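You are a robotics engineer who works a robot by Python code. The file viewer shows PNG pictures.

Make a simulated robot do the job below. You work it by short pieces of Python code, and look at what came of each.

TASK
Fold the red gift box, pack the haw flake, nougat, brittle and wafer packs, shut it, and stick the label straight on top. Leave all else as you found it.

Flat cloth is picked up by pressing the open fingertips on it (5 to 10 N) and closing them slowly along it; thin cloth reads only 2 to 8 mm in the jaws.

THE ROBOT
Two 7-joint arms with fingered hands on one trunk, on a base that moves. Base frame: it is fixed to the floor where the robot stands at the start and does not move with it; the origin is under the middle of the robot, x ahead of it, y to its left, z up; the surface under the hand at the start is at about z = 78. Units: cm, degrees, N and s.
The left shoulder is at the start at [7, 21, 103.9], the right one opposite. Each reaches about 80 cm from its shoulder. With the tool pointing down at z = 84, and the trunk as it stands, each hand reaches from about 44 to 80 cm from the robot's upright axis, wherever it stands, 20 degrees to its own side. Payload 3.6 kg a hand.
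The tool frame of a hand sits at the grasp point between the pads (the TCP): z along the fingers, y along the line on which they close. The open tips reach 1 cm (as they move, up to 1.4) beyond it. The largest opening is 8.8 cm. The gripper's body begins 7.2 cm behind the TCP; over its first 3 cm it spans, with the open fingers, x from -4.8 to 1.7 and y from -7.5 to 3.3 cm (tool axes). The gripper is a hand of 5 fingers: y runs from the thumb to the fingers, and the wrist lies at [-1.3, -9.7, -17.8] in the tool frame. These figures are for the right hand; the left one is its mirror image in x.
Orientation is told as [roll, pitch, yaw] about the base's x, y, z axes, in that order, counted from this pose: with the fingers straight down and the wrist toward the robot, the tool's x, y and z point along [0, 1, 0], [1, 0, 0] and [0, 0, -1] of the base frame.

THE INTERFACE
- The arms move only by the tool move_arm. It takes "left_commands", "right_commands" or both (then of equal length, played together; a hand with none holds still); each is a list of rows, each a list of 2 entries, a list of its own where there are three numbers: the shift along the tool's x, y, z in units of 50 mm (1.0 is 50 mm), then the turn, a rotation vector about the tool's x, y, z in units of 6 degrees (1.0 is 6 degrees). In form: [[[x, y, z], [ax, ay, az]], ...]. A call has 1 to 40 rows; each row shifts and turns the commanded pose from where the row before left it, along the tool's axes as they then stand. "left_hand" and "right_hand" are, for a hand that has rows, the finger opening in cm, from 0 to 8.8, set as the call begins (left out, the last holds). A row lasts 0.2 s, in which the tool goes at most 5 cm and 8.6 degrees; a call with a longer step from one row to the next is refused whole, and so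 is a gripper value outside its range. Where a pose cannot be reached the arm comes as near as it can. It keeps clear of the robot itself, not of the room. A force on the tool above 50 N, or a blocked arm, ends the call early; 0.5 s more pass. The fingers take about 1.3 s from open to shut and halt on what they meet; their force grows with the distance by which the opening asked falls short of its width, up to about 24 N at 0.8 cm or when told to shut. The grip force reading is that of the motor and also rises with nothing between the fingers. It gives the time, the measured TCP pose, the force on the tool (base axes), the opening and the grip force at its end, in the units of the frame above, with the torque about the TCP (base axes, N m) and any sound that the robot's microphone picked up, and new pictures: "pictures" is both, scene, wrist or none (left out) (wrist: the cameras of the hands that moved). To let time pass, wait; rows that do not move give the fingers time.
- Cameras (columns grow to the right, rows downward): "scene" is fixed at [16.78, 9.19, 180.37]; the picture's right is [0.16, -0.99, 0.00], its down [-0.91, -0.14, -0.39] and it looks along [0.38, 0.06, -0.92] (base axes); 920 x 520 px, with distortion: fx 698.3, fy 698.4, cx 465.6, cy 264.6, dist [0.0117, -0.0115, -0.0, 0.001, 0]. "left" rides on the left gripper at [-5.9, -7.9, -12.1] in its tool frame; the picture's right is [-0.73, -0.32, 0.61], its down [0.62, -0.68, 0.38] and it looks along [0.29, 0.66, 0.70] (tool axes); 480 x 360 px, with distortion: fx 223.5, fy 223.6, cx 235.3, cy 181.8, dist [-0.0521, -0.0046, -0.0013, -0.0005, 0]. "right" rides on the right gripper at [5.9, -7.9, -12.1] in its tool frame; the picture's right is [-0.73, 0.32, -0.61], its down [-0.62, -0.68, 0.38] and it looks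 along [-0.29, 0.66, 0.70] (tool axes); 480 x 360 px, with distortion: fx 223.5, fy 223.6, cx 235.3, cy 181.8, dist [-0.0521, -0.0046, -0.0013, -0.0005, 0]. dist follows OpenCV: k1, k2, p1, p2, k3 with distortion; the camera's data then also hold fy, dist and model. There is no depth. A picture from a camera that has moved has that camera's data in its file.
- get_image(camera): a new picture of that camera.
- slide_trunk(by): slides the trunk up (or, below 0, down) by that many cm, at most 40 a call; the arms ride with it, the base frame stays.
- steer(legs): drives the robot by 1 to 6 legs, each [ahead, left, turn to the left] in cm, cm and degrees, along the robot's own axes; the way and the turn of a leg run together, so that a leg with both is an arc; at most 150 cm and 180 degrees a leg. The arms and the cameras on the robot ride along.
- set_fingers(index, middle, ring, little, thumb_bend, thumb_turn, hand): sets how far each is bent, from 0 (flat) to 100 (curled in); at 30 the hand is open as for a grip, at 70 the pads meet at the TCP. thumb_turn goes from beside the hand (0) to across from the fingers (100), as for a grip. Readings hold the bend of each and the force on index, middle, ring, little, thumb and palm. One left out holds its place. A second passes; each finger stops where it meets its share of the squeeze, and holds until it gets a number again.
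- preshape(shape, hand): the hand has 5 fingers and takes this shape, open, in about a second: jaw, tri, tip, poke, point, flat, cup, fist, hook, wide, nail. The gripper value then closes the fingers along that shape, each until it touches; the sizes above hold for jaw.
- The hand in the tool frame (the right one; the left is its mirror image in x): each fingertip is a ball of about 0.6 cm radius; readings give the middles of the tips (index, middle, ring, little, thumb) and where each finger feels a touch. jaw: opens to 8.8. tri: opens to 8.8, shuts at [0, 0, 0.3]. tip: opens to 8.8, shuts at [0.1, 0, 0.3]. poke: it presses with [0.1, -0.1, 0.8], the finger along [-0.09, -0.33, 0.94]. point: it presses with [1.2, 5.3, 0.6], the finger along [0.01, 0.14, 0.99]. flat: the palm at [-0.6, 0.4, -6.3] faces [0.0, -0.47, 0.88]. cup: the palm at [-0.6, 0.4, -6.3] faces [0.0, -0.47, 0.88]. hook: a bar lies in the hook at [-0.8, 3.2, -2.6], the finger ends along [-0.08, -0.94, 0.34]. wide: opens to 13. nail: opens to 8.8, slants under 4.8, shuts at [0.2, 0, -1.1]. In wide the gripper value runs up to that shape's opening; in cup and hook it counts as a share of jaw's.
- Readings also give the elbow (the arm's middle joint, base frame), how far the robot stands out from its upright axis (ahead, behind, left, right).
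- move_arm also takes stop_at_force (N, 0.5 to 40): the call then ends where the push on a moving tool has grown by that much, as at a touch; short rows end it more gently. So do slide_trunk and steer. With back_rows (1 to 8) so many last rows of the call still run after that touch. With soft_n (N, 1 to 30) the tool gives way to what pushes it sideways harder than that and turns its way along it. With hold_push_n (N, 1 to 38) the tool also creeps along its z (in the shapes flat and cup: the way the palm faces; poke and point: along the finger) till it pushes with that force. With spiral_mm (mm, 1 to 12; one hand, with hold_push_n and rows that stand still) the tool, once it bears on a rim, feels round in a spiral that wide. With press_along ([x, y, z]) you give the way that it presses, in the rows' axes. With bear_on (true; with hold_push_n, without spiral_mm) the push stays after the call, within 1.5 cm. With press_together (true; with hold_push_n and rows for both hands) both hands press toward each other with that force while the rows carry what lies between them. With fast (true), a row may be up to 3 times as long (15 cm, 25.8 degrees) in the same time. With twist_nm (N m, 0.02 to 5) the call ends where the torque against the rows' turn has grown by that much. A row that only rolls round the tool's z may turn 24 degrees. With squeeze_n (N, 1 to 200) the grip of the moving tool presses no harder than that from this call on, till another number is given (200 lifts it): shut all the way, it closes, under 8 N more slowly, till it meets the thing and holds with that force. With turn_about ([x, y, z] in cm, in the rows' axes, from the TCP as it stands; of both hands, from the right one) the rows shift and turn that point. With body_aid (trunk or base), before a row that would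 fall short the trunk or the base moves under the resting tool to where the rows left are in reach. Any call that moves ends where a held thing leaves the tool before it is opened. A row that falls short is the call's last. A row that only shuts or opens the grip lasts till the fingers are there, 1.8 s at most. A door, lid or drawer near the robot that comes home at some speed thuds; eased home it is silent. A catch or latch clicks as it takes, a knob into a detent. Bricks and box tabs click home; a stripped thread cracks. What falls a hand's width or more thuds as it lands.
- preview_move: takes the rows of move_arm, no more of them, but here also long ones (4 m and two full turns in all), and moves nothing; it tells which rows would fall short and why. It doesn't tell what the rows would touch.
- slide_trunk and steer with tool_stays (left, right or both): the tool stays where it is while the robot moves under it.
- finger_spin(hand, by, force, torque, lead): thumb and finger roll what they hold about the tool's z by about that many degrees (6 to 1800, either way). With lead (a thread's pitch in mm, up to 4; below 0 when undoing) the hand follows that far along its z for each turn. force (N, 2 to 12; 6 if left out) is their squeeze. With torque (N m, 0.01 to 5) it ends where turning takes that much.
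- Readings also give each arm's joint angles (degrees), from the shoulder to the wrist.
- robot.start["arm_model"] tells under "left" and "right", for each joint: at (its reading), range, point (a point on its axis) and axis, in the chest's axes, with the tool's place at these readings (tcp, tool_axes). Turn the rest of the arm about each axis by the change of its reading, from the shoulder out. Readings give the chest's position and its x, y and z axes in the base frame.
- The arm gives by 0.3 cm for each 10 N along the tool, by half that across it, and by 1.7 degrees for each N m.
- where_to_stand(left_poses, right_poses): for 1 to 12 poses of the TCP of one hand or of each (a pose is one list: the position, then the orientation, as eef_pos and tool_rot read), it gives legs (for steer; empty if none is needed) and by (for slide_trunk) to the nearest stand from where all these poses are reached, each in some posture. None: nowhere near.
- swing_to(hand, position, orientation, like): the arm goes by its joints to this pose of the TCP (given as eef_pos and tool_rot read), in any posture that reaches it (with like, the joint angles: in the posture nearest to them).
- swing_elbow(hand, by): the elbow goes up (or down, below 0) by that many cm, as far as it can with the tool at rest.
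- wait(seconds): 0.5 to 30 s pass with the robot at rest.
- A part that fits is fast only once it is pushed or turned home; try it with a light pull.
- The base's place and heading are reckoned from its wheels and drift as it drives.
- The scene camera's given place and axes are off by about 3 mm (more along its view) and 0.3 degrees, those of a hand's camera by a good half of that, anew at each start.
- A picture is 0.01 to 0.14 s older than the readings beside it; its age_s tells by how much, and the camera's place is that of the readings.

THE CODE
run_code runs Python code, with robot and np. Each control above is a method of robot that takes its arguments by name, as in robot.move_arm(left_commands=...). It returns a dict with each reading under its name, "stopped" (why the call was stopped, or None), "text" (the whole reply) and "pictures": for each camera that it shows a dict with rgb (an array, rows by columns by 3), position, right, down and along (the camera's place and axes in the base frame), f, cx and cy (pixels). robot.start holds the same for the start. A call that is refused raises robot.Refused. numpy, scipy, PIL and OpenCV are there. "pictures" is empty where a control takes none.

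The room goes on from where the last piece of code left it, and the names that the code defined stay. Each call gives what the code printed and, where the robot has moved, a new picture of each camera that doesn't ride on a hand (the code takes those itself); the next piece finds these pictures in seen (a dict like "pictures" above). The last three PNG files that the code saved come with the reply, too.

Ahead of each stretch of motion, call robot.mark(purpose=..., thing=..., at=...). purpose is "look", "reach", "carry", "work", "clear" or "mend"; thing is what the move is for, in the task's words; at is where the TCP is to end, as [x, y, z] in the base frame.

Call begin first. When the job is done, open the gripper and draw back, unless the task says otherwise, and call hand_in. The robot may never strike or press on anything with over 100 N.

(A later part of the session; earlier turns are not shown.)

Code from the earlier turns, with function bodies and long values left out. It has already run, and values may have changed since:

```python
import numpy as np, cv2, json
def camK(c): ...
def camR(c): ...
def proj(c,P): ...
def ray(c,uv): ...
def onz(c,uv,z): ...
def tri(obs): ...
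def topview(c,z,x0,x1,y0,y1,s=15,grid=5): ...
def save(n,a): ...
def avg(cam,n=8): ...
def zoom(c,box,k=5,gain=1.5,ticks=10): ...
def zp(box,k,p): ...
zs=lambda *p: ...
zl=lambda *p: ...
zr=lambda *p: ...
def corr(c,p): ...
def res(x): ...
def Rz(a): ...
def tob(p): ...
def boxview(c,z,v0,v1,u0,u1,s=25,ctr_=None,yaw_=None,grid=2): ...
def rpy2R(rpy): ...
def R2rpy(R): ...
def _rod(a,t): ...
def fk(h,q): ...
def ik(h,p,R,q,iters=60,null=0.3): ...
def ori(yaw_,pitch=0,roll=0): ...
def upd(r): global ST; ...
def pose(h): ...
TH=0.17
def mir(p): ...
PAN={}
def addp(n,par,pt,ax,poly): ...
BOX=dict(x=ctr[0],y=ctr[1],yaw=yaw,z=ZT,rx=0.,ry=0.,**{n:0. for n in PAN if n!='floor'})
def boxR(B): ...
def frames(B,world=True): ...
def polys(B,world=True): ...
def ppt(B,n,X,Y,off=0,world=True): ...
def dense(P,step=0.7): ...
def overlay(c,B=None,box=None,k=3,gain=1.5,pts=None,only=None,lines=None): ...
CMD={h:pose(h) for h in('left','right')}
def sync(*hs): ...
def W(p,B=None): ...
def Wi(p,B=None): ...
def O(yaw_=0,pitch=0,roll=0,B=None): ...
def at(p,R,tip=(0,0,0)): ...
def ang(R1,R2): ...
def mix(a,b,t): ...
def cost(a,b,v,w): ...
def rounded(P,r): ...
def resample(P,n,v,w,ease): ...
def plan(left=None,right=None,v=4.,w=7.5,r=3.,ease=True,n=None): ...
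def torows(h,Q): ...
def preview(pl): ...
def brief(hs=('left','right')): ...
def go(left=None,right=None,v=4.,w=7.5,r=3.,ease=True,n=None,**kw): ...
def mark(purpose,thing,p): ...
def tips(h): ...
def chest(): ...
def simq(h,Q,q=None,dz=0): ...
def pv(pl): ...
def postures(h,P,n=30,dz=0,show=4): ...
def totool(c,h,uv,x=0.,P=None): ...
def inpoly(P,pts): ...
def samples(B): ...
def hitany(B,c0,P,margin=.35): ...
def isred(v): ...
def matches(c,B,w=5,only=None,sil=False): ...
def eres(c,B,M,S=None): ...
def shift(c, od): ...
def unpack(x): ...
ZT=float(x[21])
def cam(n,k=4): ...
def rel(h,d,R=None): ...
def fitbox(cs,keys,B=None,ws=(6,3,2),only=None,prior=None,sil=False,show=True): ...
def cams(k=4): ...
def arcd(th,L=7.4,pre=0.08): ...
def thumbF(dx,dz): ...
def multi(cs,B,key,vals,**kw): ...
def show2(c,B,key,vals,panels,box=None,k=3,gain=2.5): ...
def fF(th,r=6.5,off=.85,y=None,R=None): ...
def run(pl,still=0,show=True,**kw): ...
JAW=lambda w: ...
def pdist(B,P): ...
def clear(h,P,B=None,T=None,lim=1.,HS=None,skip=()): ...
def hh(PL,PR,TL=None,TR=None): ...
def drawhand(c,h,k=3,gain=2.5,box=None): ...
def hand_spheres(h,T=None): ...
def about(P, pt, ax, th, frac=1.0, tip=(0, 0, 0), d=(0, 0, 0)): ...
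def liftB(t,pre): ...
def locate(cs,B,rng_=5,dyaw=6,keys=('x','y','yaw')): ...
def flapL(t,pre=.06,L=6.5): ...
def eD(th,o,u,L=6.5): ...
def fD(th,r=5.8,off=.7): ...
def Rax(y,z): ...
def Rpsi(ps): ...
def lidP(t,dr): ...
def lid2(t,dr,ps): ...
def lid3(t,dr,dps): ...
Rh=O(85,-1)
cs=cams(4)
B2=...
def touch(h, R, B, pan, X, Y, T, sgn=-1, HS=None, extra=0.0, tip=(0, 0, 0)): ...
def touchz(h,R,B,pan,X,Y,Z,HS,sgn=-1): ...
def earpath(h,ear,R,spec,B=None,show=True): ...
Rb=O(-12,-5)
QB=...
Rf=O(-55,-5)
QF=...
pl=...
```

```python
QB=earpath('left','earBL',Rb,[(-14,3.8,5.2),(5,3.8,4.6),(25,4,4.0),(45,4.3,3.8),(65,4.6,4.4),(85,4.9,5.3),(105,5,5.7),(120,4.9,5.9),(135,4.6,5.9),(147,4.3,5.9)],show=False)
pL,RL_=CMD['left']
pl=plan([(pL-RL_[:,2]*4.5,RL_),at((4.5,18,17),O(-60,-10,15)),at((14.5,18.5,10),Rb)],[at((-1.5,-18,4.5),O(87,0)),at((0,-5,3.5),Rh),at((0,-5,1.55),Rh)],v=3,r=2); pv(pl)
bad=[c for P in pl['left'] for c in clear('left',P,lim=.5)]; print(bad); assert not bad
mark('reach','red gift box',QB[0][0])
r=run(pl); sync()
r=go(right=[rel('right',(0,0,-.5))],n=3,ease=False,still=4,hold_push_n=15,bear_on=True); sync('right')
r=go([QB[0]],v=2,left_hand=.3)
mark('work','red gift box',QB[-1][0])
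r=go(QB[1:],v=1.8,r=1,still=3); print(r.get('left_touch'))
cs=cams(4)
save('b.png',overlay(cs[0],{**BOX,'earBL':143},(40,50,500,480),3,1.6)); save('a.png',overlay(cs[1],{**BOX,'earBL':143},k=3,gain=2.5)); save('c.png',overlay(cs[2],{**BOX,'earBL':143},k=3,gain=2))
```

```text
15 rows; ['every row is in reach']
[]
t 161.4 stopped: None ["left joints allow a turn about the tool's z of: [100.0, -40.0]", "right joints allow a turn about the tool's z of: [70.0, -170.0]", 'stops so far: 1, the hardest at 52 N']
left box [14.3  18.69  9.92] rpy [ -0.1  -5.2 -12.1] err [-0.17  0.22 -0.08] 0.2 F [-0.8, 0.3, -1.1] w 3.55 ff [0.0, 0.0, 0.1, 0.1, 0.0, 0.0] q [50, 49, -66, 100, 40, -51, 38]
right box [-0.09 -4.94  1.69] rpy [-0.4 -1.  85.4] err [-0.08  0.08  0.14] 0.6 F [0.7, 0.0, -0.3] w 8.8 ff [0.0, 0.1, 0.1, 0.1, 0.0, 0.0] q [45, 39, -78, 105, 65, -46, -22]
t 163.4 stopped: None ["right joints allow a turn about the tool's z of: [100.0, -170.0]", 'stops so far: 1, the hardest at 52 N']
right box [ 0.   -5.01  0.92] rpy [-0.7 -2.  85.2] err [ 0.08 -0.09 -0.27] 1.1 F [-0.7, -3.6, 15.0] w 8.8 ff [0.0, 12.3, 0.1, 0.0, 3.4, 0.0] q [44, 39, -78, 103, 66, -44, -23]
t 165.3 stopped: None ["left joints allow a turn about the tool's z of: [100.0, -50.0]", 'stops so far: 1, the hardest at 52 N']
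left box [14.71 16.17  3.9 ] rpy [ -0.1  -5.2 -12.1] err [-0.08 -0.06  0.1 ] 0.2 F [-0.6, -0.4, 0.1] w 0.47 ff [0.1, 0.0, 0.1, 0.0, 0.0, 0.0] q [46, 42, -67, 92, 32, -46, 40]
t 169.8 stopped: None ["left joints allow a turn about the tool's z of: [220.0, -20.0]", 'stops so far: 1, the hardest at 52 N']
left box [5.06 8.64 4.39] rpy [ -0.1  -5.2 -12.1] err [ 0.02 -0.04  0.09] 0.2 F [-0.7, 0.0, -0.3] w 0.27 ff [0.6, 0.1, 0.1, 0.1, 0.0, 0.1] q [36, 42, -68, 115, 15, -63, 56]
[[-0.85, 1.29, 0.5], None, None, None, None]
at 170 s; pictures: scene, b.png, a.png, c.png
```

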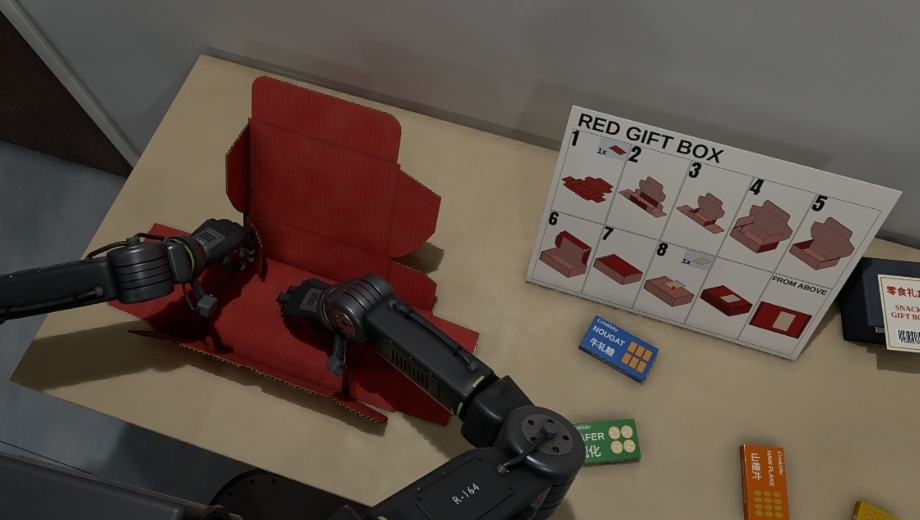

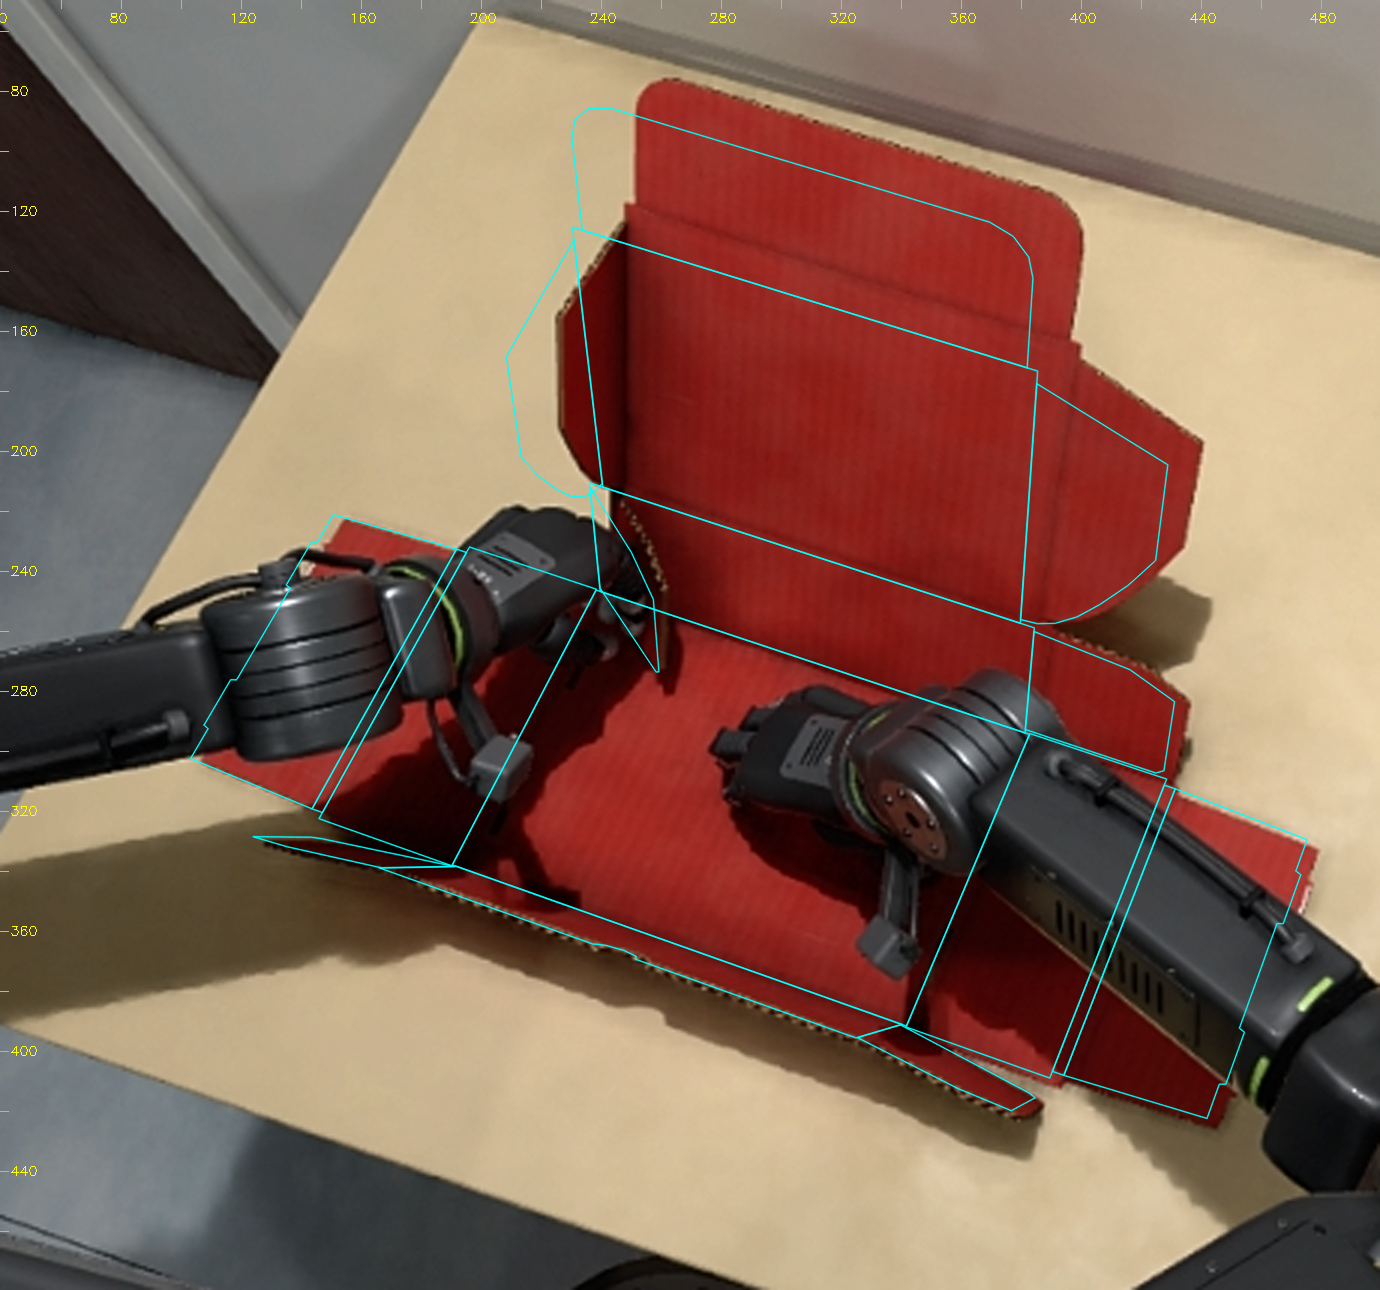

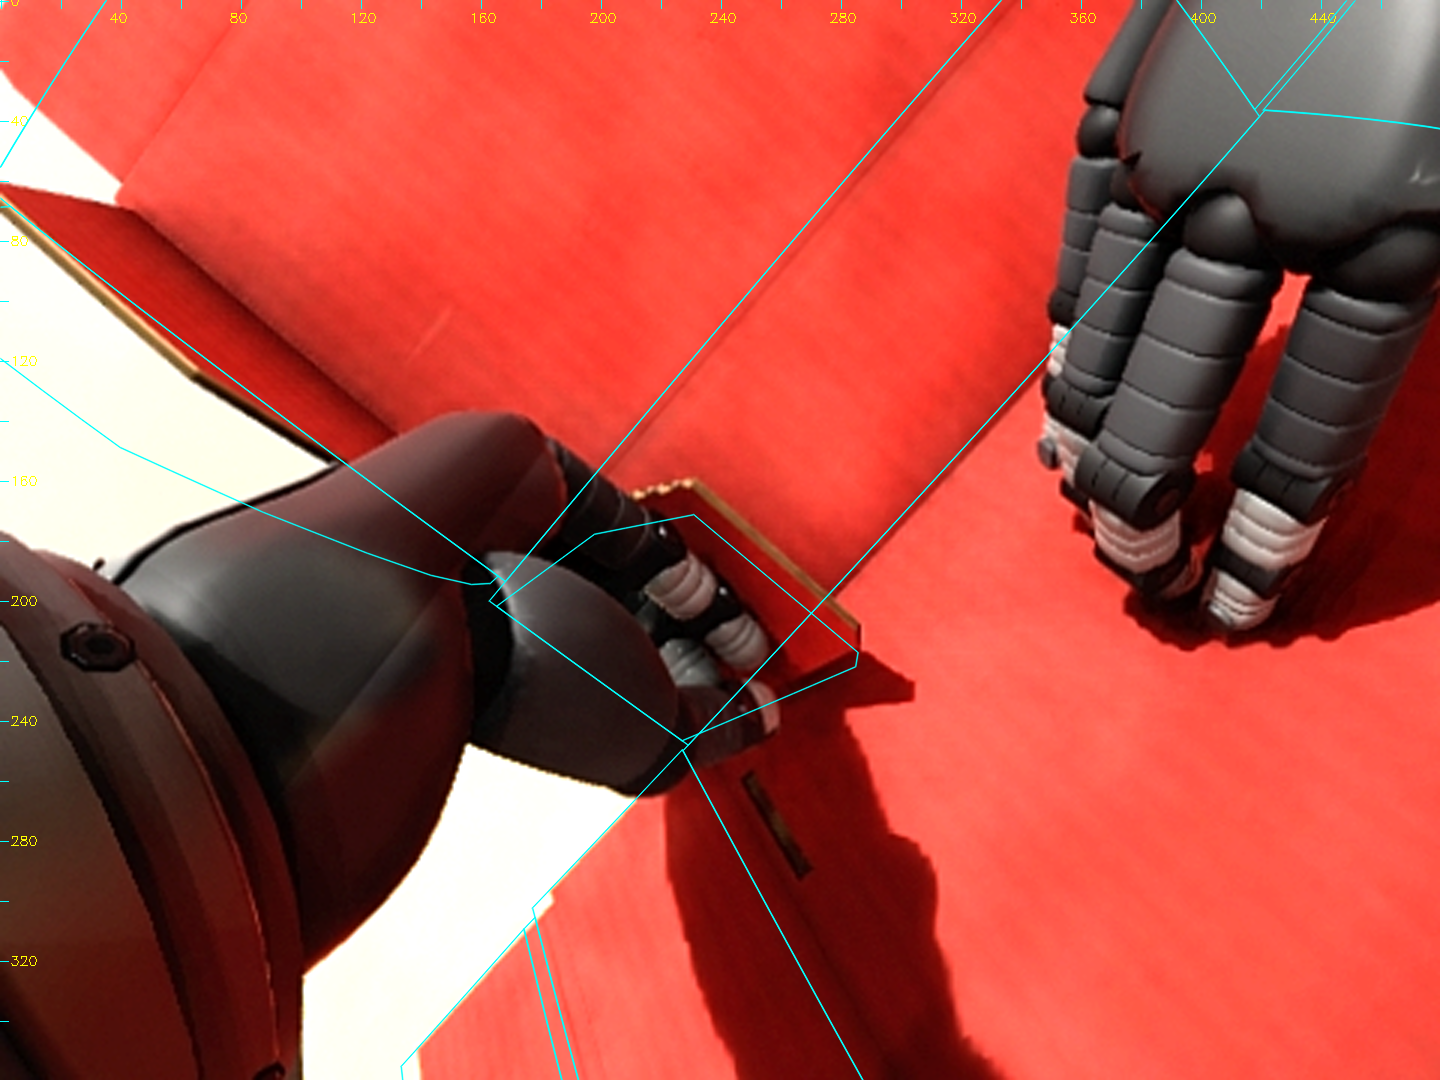

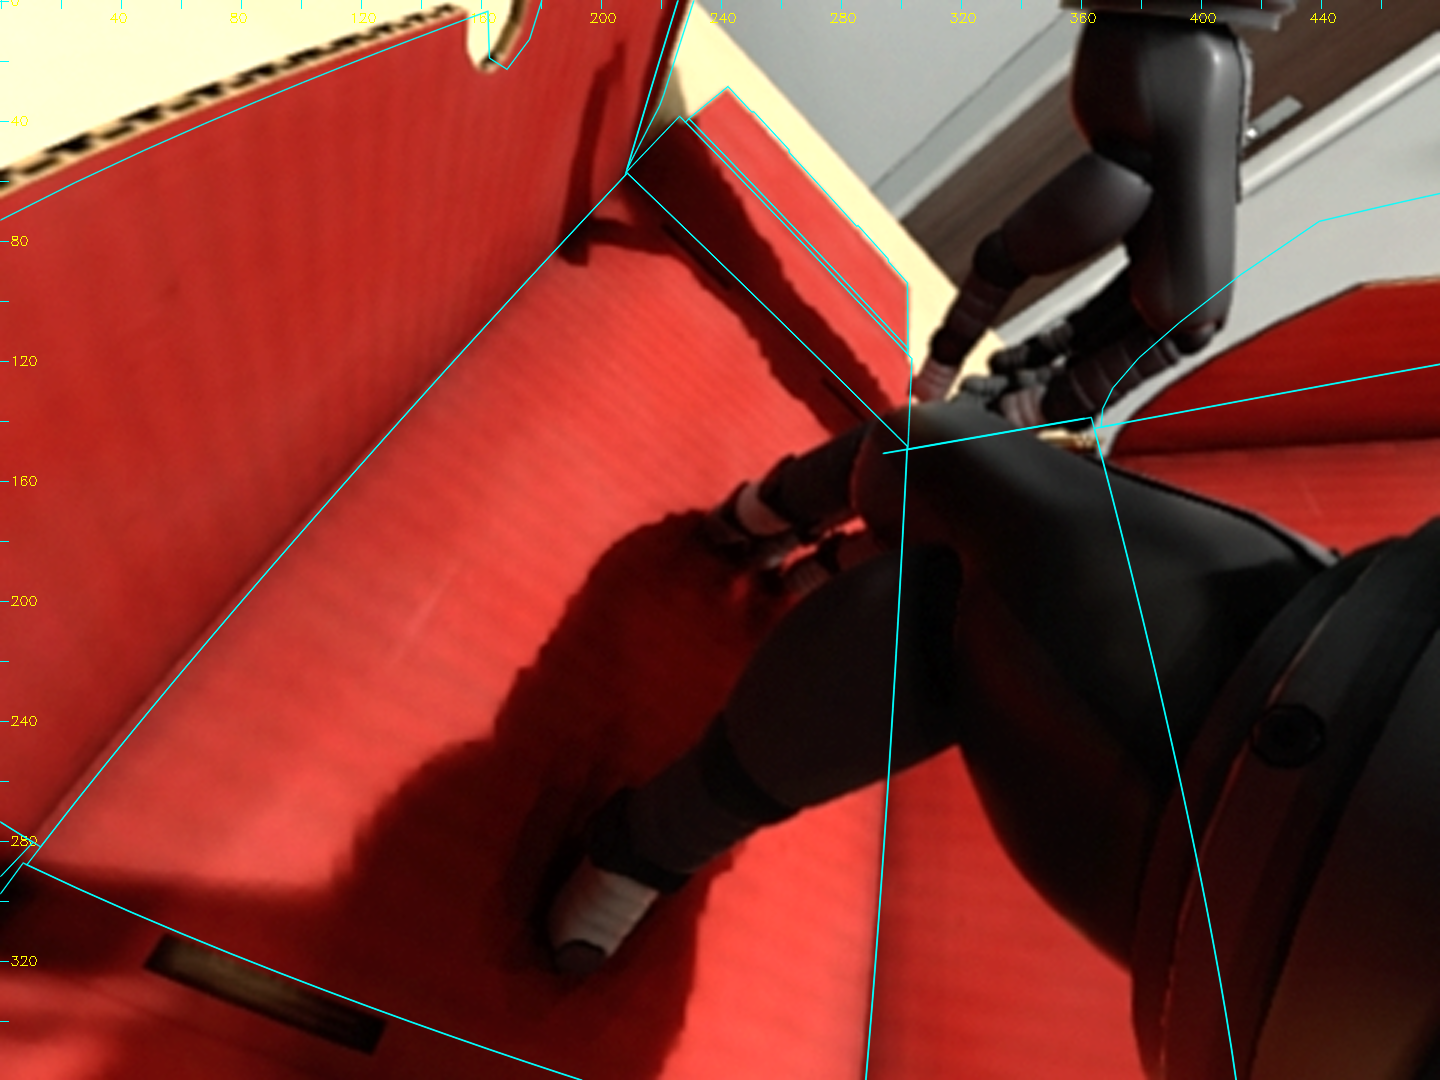

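```python
import inspect
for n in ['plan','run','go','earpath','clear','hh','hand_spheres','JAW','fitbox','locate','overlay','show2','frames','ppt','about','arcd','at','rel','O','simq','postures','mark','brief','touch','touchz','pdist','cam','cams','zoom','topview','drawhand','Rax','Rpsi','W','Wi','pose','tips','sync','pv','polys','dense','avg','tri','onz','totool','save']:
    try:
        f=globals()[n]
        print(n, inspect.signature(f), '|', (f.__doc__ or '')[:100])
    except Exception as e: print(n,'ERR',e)
print(BOX)
print(PAN)
brief()
```

```text
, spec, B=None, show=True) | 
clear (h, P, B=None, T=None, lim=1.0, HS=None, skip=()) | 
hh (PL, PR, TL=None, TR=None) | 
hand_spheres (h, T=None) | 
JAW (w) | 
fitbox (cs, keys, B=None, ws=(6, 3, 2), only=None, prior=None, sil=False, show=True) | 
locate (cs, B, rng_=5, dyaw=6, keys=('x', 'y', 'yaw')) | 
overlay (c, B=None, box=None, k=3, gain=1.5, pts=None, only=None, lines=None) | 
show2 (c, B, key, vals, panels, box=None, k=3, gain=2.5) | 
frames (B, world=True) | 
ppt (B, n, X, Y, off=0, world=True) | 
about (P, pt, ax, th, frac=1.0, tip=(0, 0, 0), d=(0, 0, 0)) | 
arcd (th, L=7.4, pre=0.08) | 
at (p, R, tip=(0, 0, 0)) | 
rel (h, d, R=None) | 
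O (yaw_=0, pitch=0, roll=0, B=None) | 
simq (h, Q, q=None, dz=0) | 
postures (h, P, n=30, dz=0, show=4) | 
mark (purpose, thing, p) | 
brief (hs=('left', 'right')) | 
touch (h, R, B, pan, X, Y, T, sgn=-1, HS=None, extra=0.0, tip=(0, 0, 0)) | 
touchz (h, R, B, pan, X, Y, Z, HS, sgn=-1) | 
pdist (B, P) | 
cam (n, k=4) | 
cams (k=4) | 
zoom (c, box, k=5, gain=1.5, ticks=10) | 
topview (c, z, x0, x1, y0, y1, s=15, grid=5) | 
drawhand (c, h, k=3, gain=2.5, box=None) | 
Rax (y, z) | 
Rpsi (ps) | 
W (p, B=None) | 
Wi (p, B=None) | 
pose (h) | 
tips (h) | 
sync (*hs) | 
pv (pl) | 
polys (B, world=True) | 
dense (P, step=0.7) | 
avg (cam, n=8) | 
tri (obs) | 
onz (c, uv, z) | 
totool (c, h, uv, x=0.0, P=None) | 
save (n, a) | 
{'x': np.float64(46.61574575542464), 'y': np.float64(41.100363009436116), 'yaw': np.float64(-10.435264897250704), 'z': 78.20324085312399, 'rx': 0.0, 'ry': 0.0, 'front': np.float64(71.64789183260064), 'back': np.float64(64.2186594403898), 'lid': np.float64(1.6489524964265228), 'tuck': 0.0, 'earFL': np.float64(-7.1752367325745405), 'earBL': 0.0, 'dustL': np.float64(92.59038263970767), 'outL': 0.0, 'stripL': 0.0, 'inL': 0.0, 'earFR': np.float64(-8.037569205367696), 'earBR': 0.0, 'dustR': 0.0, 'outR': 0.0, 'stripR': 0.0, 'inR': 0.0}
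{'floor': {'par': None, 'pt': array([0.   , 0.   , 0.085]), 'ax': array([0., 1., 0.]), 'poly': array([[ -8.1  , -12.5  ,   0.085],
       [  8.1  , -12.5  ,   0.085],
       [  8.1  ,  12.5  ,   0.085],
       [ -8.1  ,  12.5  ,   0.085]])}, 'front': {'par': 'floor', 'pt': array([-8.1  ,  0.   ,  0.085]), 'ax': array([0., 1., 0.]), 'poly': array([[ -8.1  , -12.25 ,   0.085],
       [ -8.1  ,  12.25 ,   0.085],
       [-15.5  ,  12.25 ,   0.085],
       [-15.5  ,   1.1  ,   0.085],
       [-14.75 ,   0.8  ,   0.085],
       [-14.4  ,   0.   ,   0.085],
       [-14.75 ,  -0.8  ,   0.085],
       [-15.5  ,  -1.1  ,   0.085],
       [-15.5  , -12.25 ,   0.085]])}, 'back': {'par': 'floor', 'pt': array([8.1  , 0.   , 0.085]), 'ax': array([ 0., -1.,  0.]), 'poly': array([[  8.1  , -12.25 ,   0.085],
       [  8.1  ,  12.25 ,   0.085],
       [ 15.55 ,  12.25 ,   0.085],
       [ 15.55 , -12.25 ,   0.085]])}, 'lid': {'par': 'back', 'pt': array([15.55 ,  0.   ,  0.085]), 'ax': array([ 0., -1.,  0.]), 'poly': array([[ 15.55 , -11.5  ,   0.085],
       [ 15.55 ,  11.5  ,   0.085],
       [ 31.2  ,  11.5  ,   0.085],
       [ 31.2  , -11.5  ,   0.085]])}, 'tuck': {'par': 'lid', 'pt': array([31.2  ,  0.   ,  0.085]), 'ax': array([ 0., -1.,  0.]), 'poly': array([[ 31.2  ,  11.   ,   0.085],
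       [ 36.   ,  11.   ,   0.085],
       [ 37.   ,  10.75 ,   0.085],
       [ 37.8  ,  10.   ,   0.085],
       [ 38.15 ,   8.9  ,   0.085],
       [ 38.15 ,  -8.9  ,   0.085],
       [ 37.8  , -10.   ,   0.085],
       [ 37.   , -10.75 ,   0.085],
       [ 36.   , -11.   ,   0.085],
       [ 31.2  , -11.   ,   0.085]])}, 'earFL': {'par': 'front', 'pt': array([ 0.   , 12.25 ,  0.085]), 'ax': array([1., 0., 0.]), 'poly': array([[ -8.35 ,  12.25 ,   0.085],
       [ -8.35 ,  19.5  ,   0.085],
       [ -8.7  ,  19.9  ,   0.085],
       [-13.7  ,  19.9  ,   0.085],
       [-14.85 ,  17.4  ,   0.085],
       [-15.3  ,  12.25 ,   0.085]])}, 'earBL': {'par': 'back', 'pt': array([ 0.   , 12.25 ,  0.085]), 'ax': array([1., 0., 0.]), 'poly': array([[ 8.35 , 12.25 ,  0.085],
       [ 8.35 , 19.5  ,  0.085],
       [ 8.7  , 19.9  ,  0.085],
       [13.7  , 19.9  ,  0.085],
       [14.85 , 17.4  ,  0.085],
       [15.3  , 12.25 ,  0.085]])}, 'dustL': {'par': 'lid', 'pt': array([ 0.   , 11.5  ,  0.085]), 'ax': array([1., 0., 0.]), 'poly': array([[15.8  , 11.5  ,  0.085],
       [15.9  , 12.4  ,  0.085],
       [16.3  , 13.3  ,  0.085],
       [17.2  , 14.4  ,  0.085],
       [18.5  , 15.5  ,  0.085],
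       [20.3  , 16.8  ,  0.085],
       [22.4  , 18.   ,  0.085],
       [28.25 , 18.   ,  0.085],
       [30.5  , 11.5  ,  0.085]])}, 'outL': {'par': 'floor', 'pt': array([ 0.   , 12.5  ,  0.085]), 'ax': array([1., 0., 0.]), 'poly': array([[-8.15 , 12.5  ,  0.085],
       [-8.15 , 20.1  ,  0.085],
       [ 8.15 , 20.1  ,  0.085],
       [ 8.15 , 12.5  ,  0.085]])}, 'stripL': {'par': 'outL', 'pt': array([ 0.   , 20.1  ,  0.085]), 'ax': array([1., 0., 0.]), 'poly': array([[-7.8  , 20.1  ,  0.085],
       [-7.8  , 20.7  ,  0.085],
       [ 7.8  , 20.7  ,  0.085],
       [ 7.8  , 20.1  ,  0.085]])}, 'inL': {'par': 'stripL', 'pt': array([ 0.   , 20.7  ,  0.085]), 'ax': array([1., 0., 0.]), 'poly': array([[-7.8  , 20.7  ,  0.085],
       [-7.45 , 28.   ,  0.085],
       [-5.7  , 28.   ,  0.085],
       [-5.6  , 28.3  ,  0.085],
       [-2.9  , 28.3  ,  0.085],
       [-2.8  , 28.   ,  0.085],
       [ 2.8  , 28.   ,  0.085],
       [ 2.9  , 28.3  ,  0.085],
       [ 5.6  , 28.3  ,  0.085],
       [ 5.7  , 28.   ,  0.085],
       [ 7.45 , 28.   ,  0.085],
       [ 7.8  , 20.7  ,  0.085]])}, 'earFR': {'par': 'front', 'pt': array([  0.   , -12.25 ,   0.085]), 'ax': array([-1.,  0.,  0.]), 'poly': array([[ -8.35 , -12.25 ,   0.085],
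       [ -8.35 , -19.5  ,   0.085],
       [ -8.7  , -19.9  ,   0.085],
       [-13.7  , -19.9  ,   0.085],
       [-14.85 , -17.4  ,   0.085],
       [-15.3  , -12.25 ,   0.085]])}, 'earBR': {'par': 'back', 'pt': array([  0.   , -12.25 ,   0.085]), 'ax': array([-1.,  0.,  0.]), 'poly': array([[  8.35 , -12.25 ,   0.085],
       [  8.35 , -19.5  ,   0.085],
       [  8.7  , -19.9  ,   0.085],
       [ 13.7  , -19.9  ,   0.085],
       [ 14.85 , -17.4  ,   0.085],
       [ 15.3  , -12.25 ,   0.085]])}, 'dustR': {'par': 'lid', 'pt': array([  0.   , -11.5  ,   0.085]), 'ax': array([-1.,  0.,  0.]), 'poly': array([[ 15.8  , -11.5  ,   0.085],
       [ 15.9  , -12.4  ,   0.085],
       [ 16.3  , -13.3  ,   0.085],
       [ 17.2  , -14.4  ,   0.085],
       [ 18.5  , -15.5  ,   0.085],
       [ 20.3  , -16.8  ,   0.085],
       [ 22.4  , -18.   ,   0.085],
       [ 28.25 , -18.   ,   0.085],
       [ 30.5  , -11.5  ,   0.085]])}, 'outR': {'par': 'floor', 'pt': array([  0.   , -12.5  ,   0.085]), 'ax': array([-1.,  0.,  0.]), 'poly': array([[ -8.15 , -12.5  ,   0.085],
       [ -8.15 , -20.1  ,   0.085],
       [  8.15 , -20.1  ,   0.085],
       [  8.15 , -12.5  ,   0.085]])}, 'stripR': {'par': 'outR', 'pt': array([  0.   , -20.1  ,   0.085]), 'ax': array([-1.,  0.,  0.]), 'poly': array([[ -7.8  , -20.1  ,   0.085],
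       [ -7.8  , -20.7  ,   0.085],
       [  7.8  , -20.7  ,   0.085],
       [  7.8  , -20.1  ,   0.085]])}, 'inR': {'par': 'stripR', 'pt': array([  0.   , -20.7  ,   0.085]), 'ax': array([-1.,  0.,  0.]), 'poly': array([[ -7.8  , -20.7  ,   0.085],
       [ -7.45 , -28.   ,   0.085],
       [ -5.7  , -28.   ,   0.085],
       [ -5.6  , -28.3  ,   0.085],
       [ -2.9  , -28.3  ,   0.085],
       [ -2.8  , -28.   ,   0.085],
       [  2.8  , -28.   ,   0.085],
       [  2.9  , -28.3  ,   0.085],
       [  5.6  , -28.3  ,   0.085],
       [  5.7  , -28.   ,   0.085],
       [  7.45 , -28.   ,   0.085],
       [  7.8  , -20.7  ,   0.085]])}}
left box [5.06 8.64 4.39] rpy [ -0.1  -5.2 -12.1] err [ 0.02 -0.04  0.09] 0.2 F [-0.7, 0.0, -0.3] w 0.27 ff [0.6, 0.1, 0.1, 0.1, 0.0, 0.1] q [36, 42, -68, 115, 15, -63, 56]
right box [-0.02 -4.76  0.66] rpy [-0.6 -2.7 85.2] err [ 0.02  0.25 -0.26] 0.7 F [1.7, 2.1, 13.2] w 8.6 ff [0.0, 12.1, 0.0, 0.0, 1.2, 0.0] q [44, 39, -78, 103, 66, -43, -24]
at 170 s; pictures: none, as the robot has not moved
```

```python
cs=cams(4)
B={**BOX,'back':56,'earBL':138}
save('a.png',overlay(cs[0],B,k=2,gain=1.2) if False else cs[0]['rgb'])
save('b.png',cs[1]['rgb']); save('c.png',cs[2]['rgb'])
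```

```text
at 170 s; pictures: a.png, b.png, c.png
```

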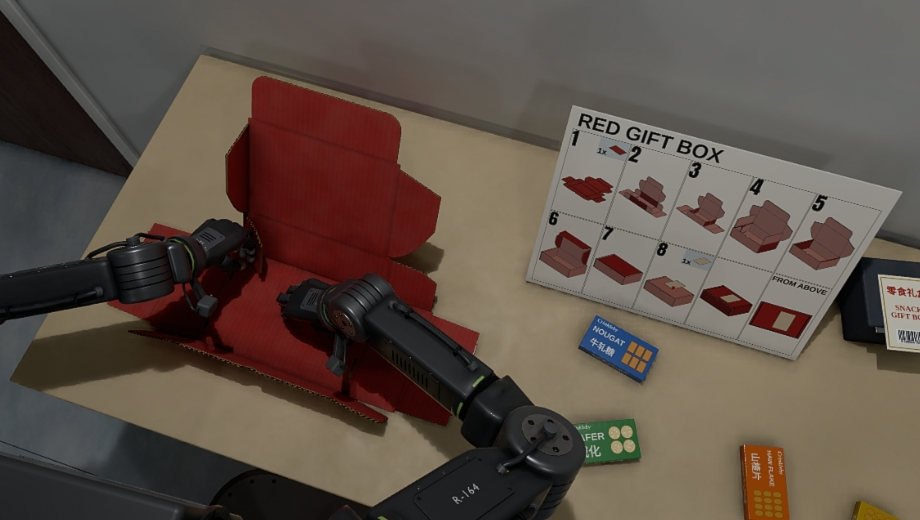

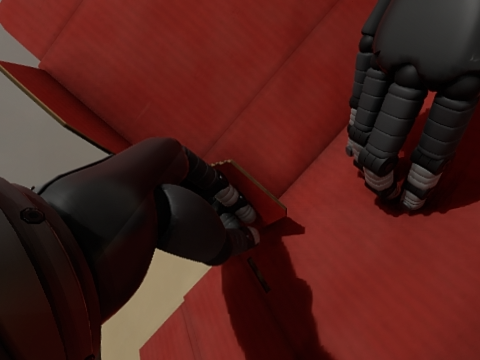

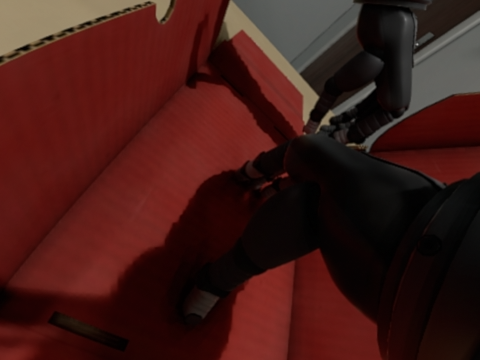

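```python
B={**BOX,'back':56,'earBL':138}
B=fitbox(cs,['x','y','yaw','front','back','lid','earBL','dustL','earFL','earFR'],B,sil=True)
save('a.png',overlay(cs[0],B,box=(90,50,500,450),k=3,gain=1.5))
save('b.png',overlay(cs[1],B,k=2,gain=2)); save('c.png',overlay(cs[2],B,k=2,gain=2))
```

```text
{'x': 46.3, 'y': 40.4, 'yaw': -10.74, 'front': 73.49, 'back': 56.95, 'lid': 0.17, 'earBL': 134.59, 'dustL': 93.48, 'earFL': -8.13, 'earFR': -7.54} [(168, 0.2), (30, 0.37), (61, 0.26)]
at 170 s; pictures: a.png, b.png, c.png
```

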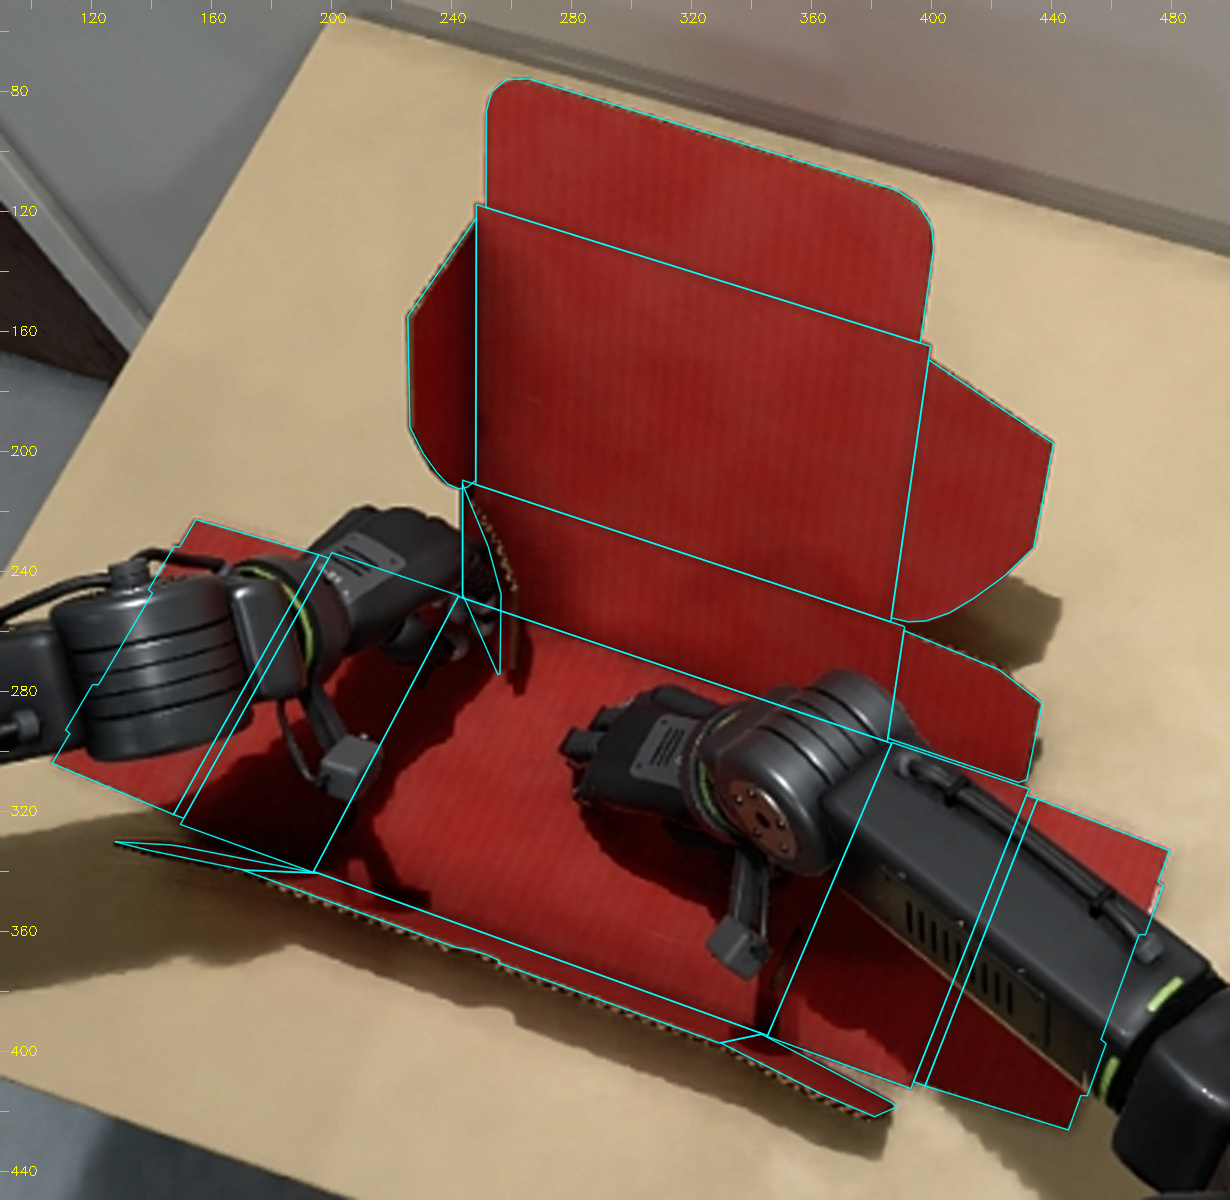

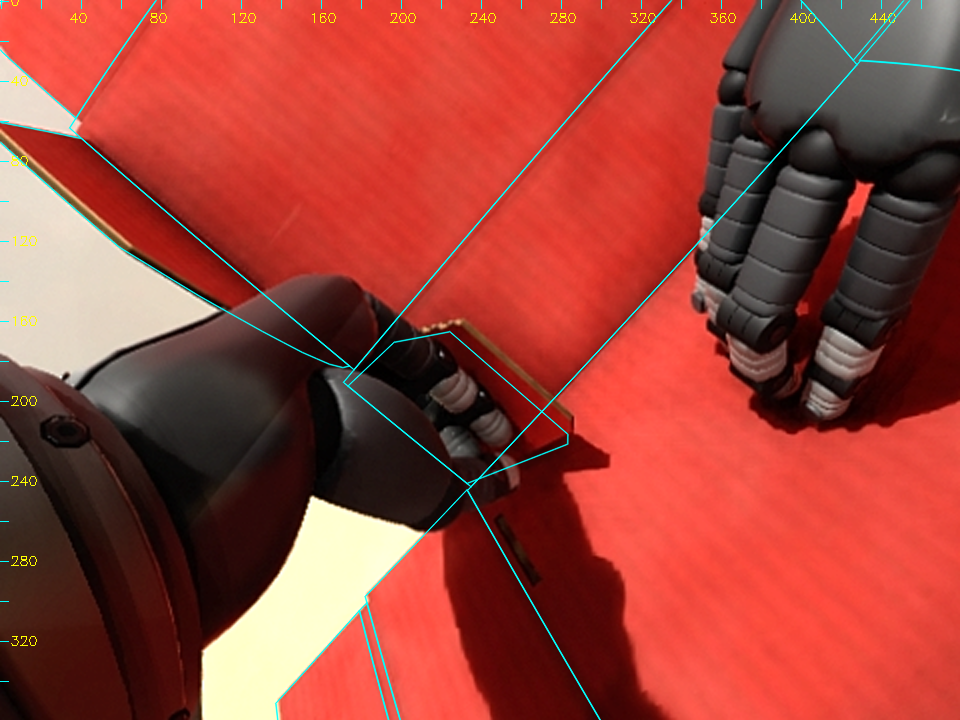

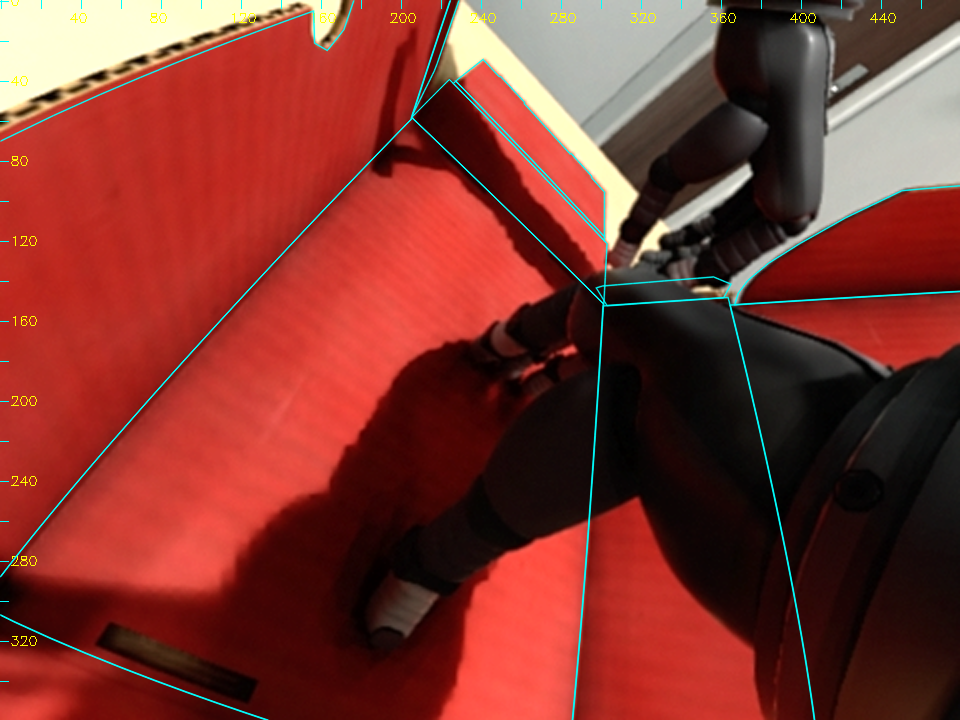

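```python
for k in('x','y','yaw','front','lid','dustL','earFL','earFR'): BOX[k]=B[k]
BOX['back']=62; BOX['earBL']=80
brief(('left',))
RF=O(-55,-5)
QF=earpath('left','earFL',RF,[(-22,3.8,4.8),(0,3.8,4.4),(25,4,4.2),(45,4.2,4.3),(65,4.4,4.6),(85,4.6,5),(105,4.6,4.9),(120,4.5,5.2),(135,4.3,5.5),(147,4.1,5.5)],BOX)
HS=hand_spheres('left',JAW(.3))
wp=[at((3,13,5),O(-14,-5)),at((0.5,16,8),O(-22,-5)),at((-4,18,12),O(-35,-5)),at((-12,19.5,11),O(-50,-5)),QF[0]]
pl=plan(left=wp,v=4.5,r=3)
for P in pl['left']: print(Wi(P[0]).round(1),clear('left',P,BOX,HS=HS,lim=1.0))
for (q,e,m,J),P in zip(simq('left',pl['left']+QF[1:]),pl['left']+QF[1:]): print(Wi(P[0]).round(1),q.round().astype(int).tolist(),round(e,2),round(m,1),hh(P,pose('right'),JAW(.3)))
```

```text
left box [5.2  9.41 4.39] rpy [ -0.1  -5.2 -11.8] err [ 0.02 -0.04  0.09] 0.2 F [-0.7, 0.0, -0.3] w 0.27 ff [0.6, 0.1, 0.1, 0.1, 0.0, 0.1] q [36, 42, -68, 115, 15, -63, 56]
-22 [-15.8  14.7   3.8] ('little', 's', np.float64(7.3), 'rho', np.float64(4.0), 5.2) []
0 [-14.4  16.6   3.8] ('little', 's', np.float64(6.9), 'rho', np.float64(5.5), 5.1) []
25 [-11.4  18.    4. ] ('ring', 's', np.float64(6.8), 'rho', np.float64(5.6), 4.3) []
45 [-8.9 18.   4.2] ('middle', 's', np.float64(6.8), 'rho', np.float64(5.3), 3.7) []
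65 [-6.6 17.3  4.4] ('index', 's', np.float64(6.7), 'rho', np.float64(5.0), 3.3) []
85 [-4.7 15.7  4.6] ('index', 's', np.float64(6.4), 'rho', np.float64(6.2), 3.0) []
105 [-4.1 13.4  4.6] ('index', 's', np.float64(6.2), 'rho', np.float64(6.8), 2.5) []
120 [-4.  11.4  4.5] ('index', 's', np.float64(5.6), 'rho', np.float64(7.2), 1.9) []
135 [-4.5  9.4  4.3] ('index', 's', np.float64(2.8), 'rho', np.float64(5.9), 1.5) []
147 [-5.2  8.4  4.1] ('index', 's', np.float64(2.8), 'rho', np.float64(6.1), 1.4) []
[ 4.1 11.1  4.6] [(-0.7, 'ring', 'earBL'), (0.52, 'little', 'earBL'), (0.52, 'middle', 'earBL')]
[ 2.  14.1  6.2] [(-0.54, 'index', 'earBL'), (0.05, 'middle', 'earBL'), (0.7, 'thumb', 'earBL')]
[-0.1 16.2  8.5] []
[-2.5 17.3 10.6] []
[-5.3 18.2 11.6] []
[-8.7 18.9 11.4] []
[-12.2  18.7  10. ] []
[-14.1  16.8   7. ] [(0.67, 'ring', 'earFL')]
[-15.2  15.4   4.9] [(0.48, 'little', 'earFL')]
[-15.8  14.7   3.8] [(0.83, 'little', 'earFL')]
[ 4.1 11.1  4.6] [39, 47, -72, 117, 16, -59, 58] 0.0 21.6 (9.0, 'index', 'little')
[ 2.  14.1  6.2] [39, 56, -72, 122, 21, -54, 54] 0.0 21.6 (12.2, 'index', 'middle')
[-0.1 16.2  8.5] [40, 65, -71, 128, 29, -48, 46] 0.0 16.5 (14.8, 'index', 'middle')
[-2.5 17.3 10.6] [41, 72, -71, 132, 37, -42, 37] 0.0 12.1 (16.7, 'index', 'middle')
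[-5.3 18.2 11.6] [41, 79, -71, 135, 45, -37, 26] 0.0 8.7 (18.5, 'index', 'middle')
[-8.7 18.9 11.4] [38, 85, -72, 138, 51, -30, 15] 0.0 6.0 (20.0, 'index', 'index')
[-12.2  18.7  10. ] [32, 88, -73, 139, 52, -24, 6] 0.0 4.5 (20.9, 'index', 'index')
[-14.1  16.8   7. ] [26, 84, -73, 139, 40, -24, 11] 0.0 5.3 (19.5, 'middle', 'index')
[-15.2  15.4   4.9] [21, 80, -73, 137, 32, -24, 14] 0.0 6.7 (18.5, 'middle', 'index')
[-15.8  14.7   3.8] [17, 78, -71, 136, 30, -25, 14] 0.0 7.6 (18.2, 'ring', 'index')
[-14.4  16.6   3.8] [20, 80, -71, 133, 40, -22, 5] 0.0 10.6 (18.7, 'middle', 'index')
[-11.4  18.    4. ] [26, 79, -72, 129, 55, -22, -7] 0.0 15.1 (18.1, 'middle', 'index')
[-8.9 18.   4.2] [28, 76, -70, 126, 62, -25, -12] 0.0 18.4 (17.0, 'index', 'index')
[-6.6 17.3  4.4] [30, 72, -68, 123, 65, -29, -14] 0.0 21.2 (15.4, 'index', 'index')
[-4.7 15.7  4.6] [31, 67, -66, 121, 64, -33, -12] 0.0 23.1 (13.5, 'index', 'index')
[-4.1 13.4  4.6] [30, 63, -65, 121, 58, -36, -7] 0.0 23.0 (11.2, 'index', 'index')
[-4.  11.4  4.5] [30, 59, -64, 121, 54, -39, -3] 0.0 22.5 (9.4, 'index', 'index')
[-4.5  9.4  4.3] [29, 56, -64, 123, 49, -41, 0] 0.0 21.5 (7.8, 'index', 'index')
[-5.2  8.4  4.1] [27, 55, -64, 124, 45, -42, 3] 0.0 20.3 (7.3, 'index', 'index')
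at 170 s; pictures: none, as the robot has not moved
```

```python
S0=at((-16.2,14.9,3.8),RF)
wp=[at((3,13.2,5),O(-14,-5)),at((0.5,16.3,8),O(-22,-5)),at((-4,18,12),O(-35,-5)),at((-14.5,18,11.5),O(-52,-5)),S0]
pl=plan(left=wp,v=4.5,r=3)
for P in pl['left']: print(Wi(P[0]).round(1),clear('left',P,BOX,HS=HS,lim=1.0))
print(pv(pl))
mark('reach','front-left ear of the red gift box',S0[0])
r=run(pl)
cs=cams(3)
B=fitbox(cs,['x','y','yaw','front','back','lid','earBL','dustL','earFL','earFR'],BOX,sil=True)
save('a.png',overlay(cs[0],B,box=(90,50,500,450),k=3,gain=1.5))
save('b.png',overlay(cs[1],B,k=2,gain=2)); save('c.png',overlay(cs[2],B,k=2,gain=2))
```

```text
[ 4.2 11.2  4.6] [(-0.71, 'ring', 'earBL'), (0.46, 'middle', 'earBL'), (0.58, 'little', 'earBL')]
[ 2.1 14.3  6.1] [(-0.63, 'index', 'earBL'), (0.25, 'middle', 'earBL'), (0.77, 'thumb', 'earBL')]
[-0.1 16.4  8.5] []
[-2.5 17.4 10.6] []
[-5.6 17.9 11.8] []
[-9.6 18.  11.7] []
[-13.6  17.8  11. ] []
[-15.3  16.5   7.7] []
[-15.9  15.4   5.1] []
[-16.2  14.9   3.8] []
10 rows; ['every row is in reach']
None
t 172.4 stopped: None ["left joints allow a turn about the tool's z of: [0.0, -40.0]", 'stops so far: 1, the hardest at 52 N']
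left box [-16.12  14.88   3.84] rpy [  0.   -5.  -54.9] err [ 0.07 -0.03  0.04] 0.1 F [1.0, 0.7, -0.7] w 0.43 ff [0.0, 0.1, 0.1, 0.0, 0.0, 0.1] q [24, 79, -79, 137, 26, -24, 18]
{'x': 46.28, 'y': 40.46, 'yaw': -10.74, 'front': 73.41, 'back': 55.81, 'lid': 1.29, 'earBL': 75.2, 'dustL': 92.67, 'earFL': -7.72, 'earFR': -8.65} [(188, 0.23), (101, 0.45), (72, 0.25)]
at 172 s; pictures: scene, a.png, b.png, c.png
```

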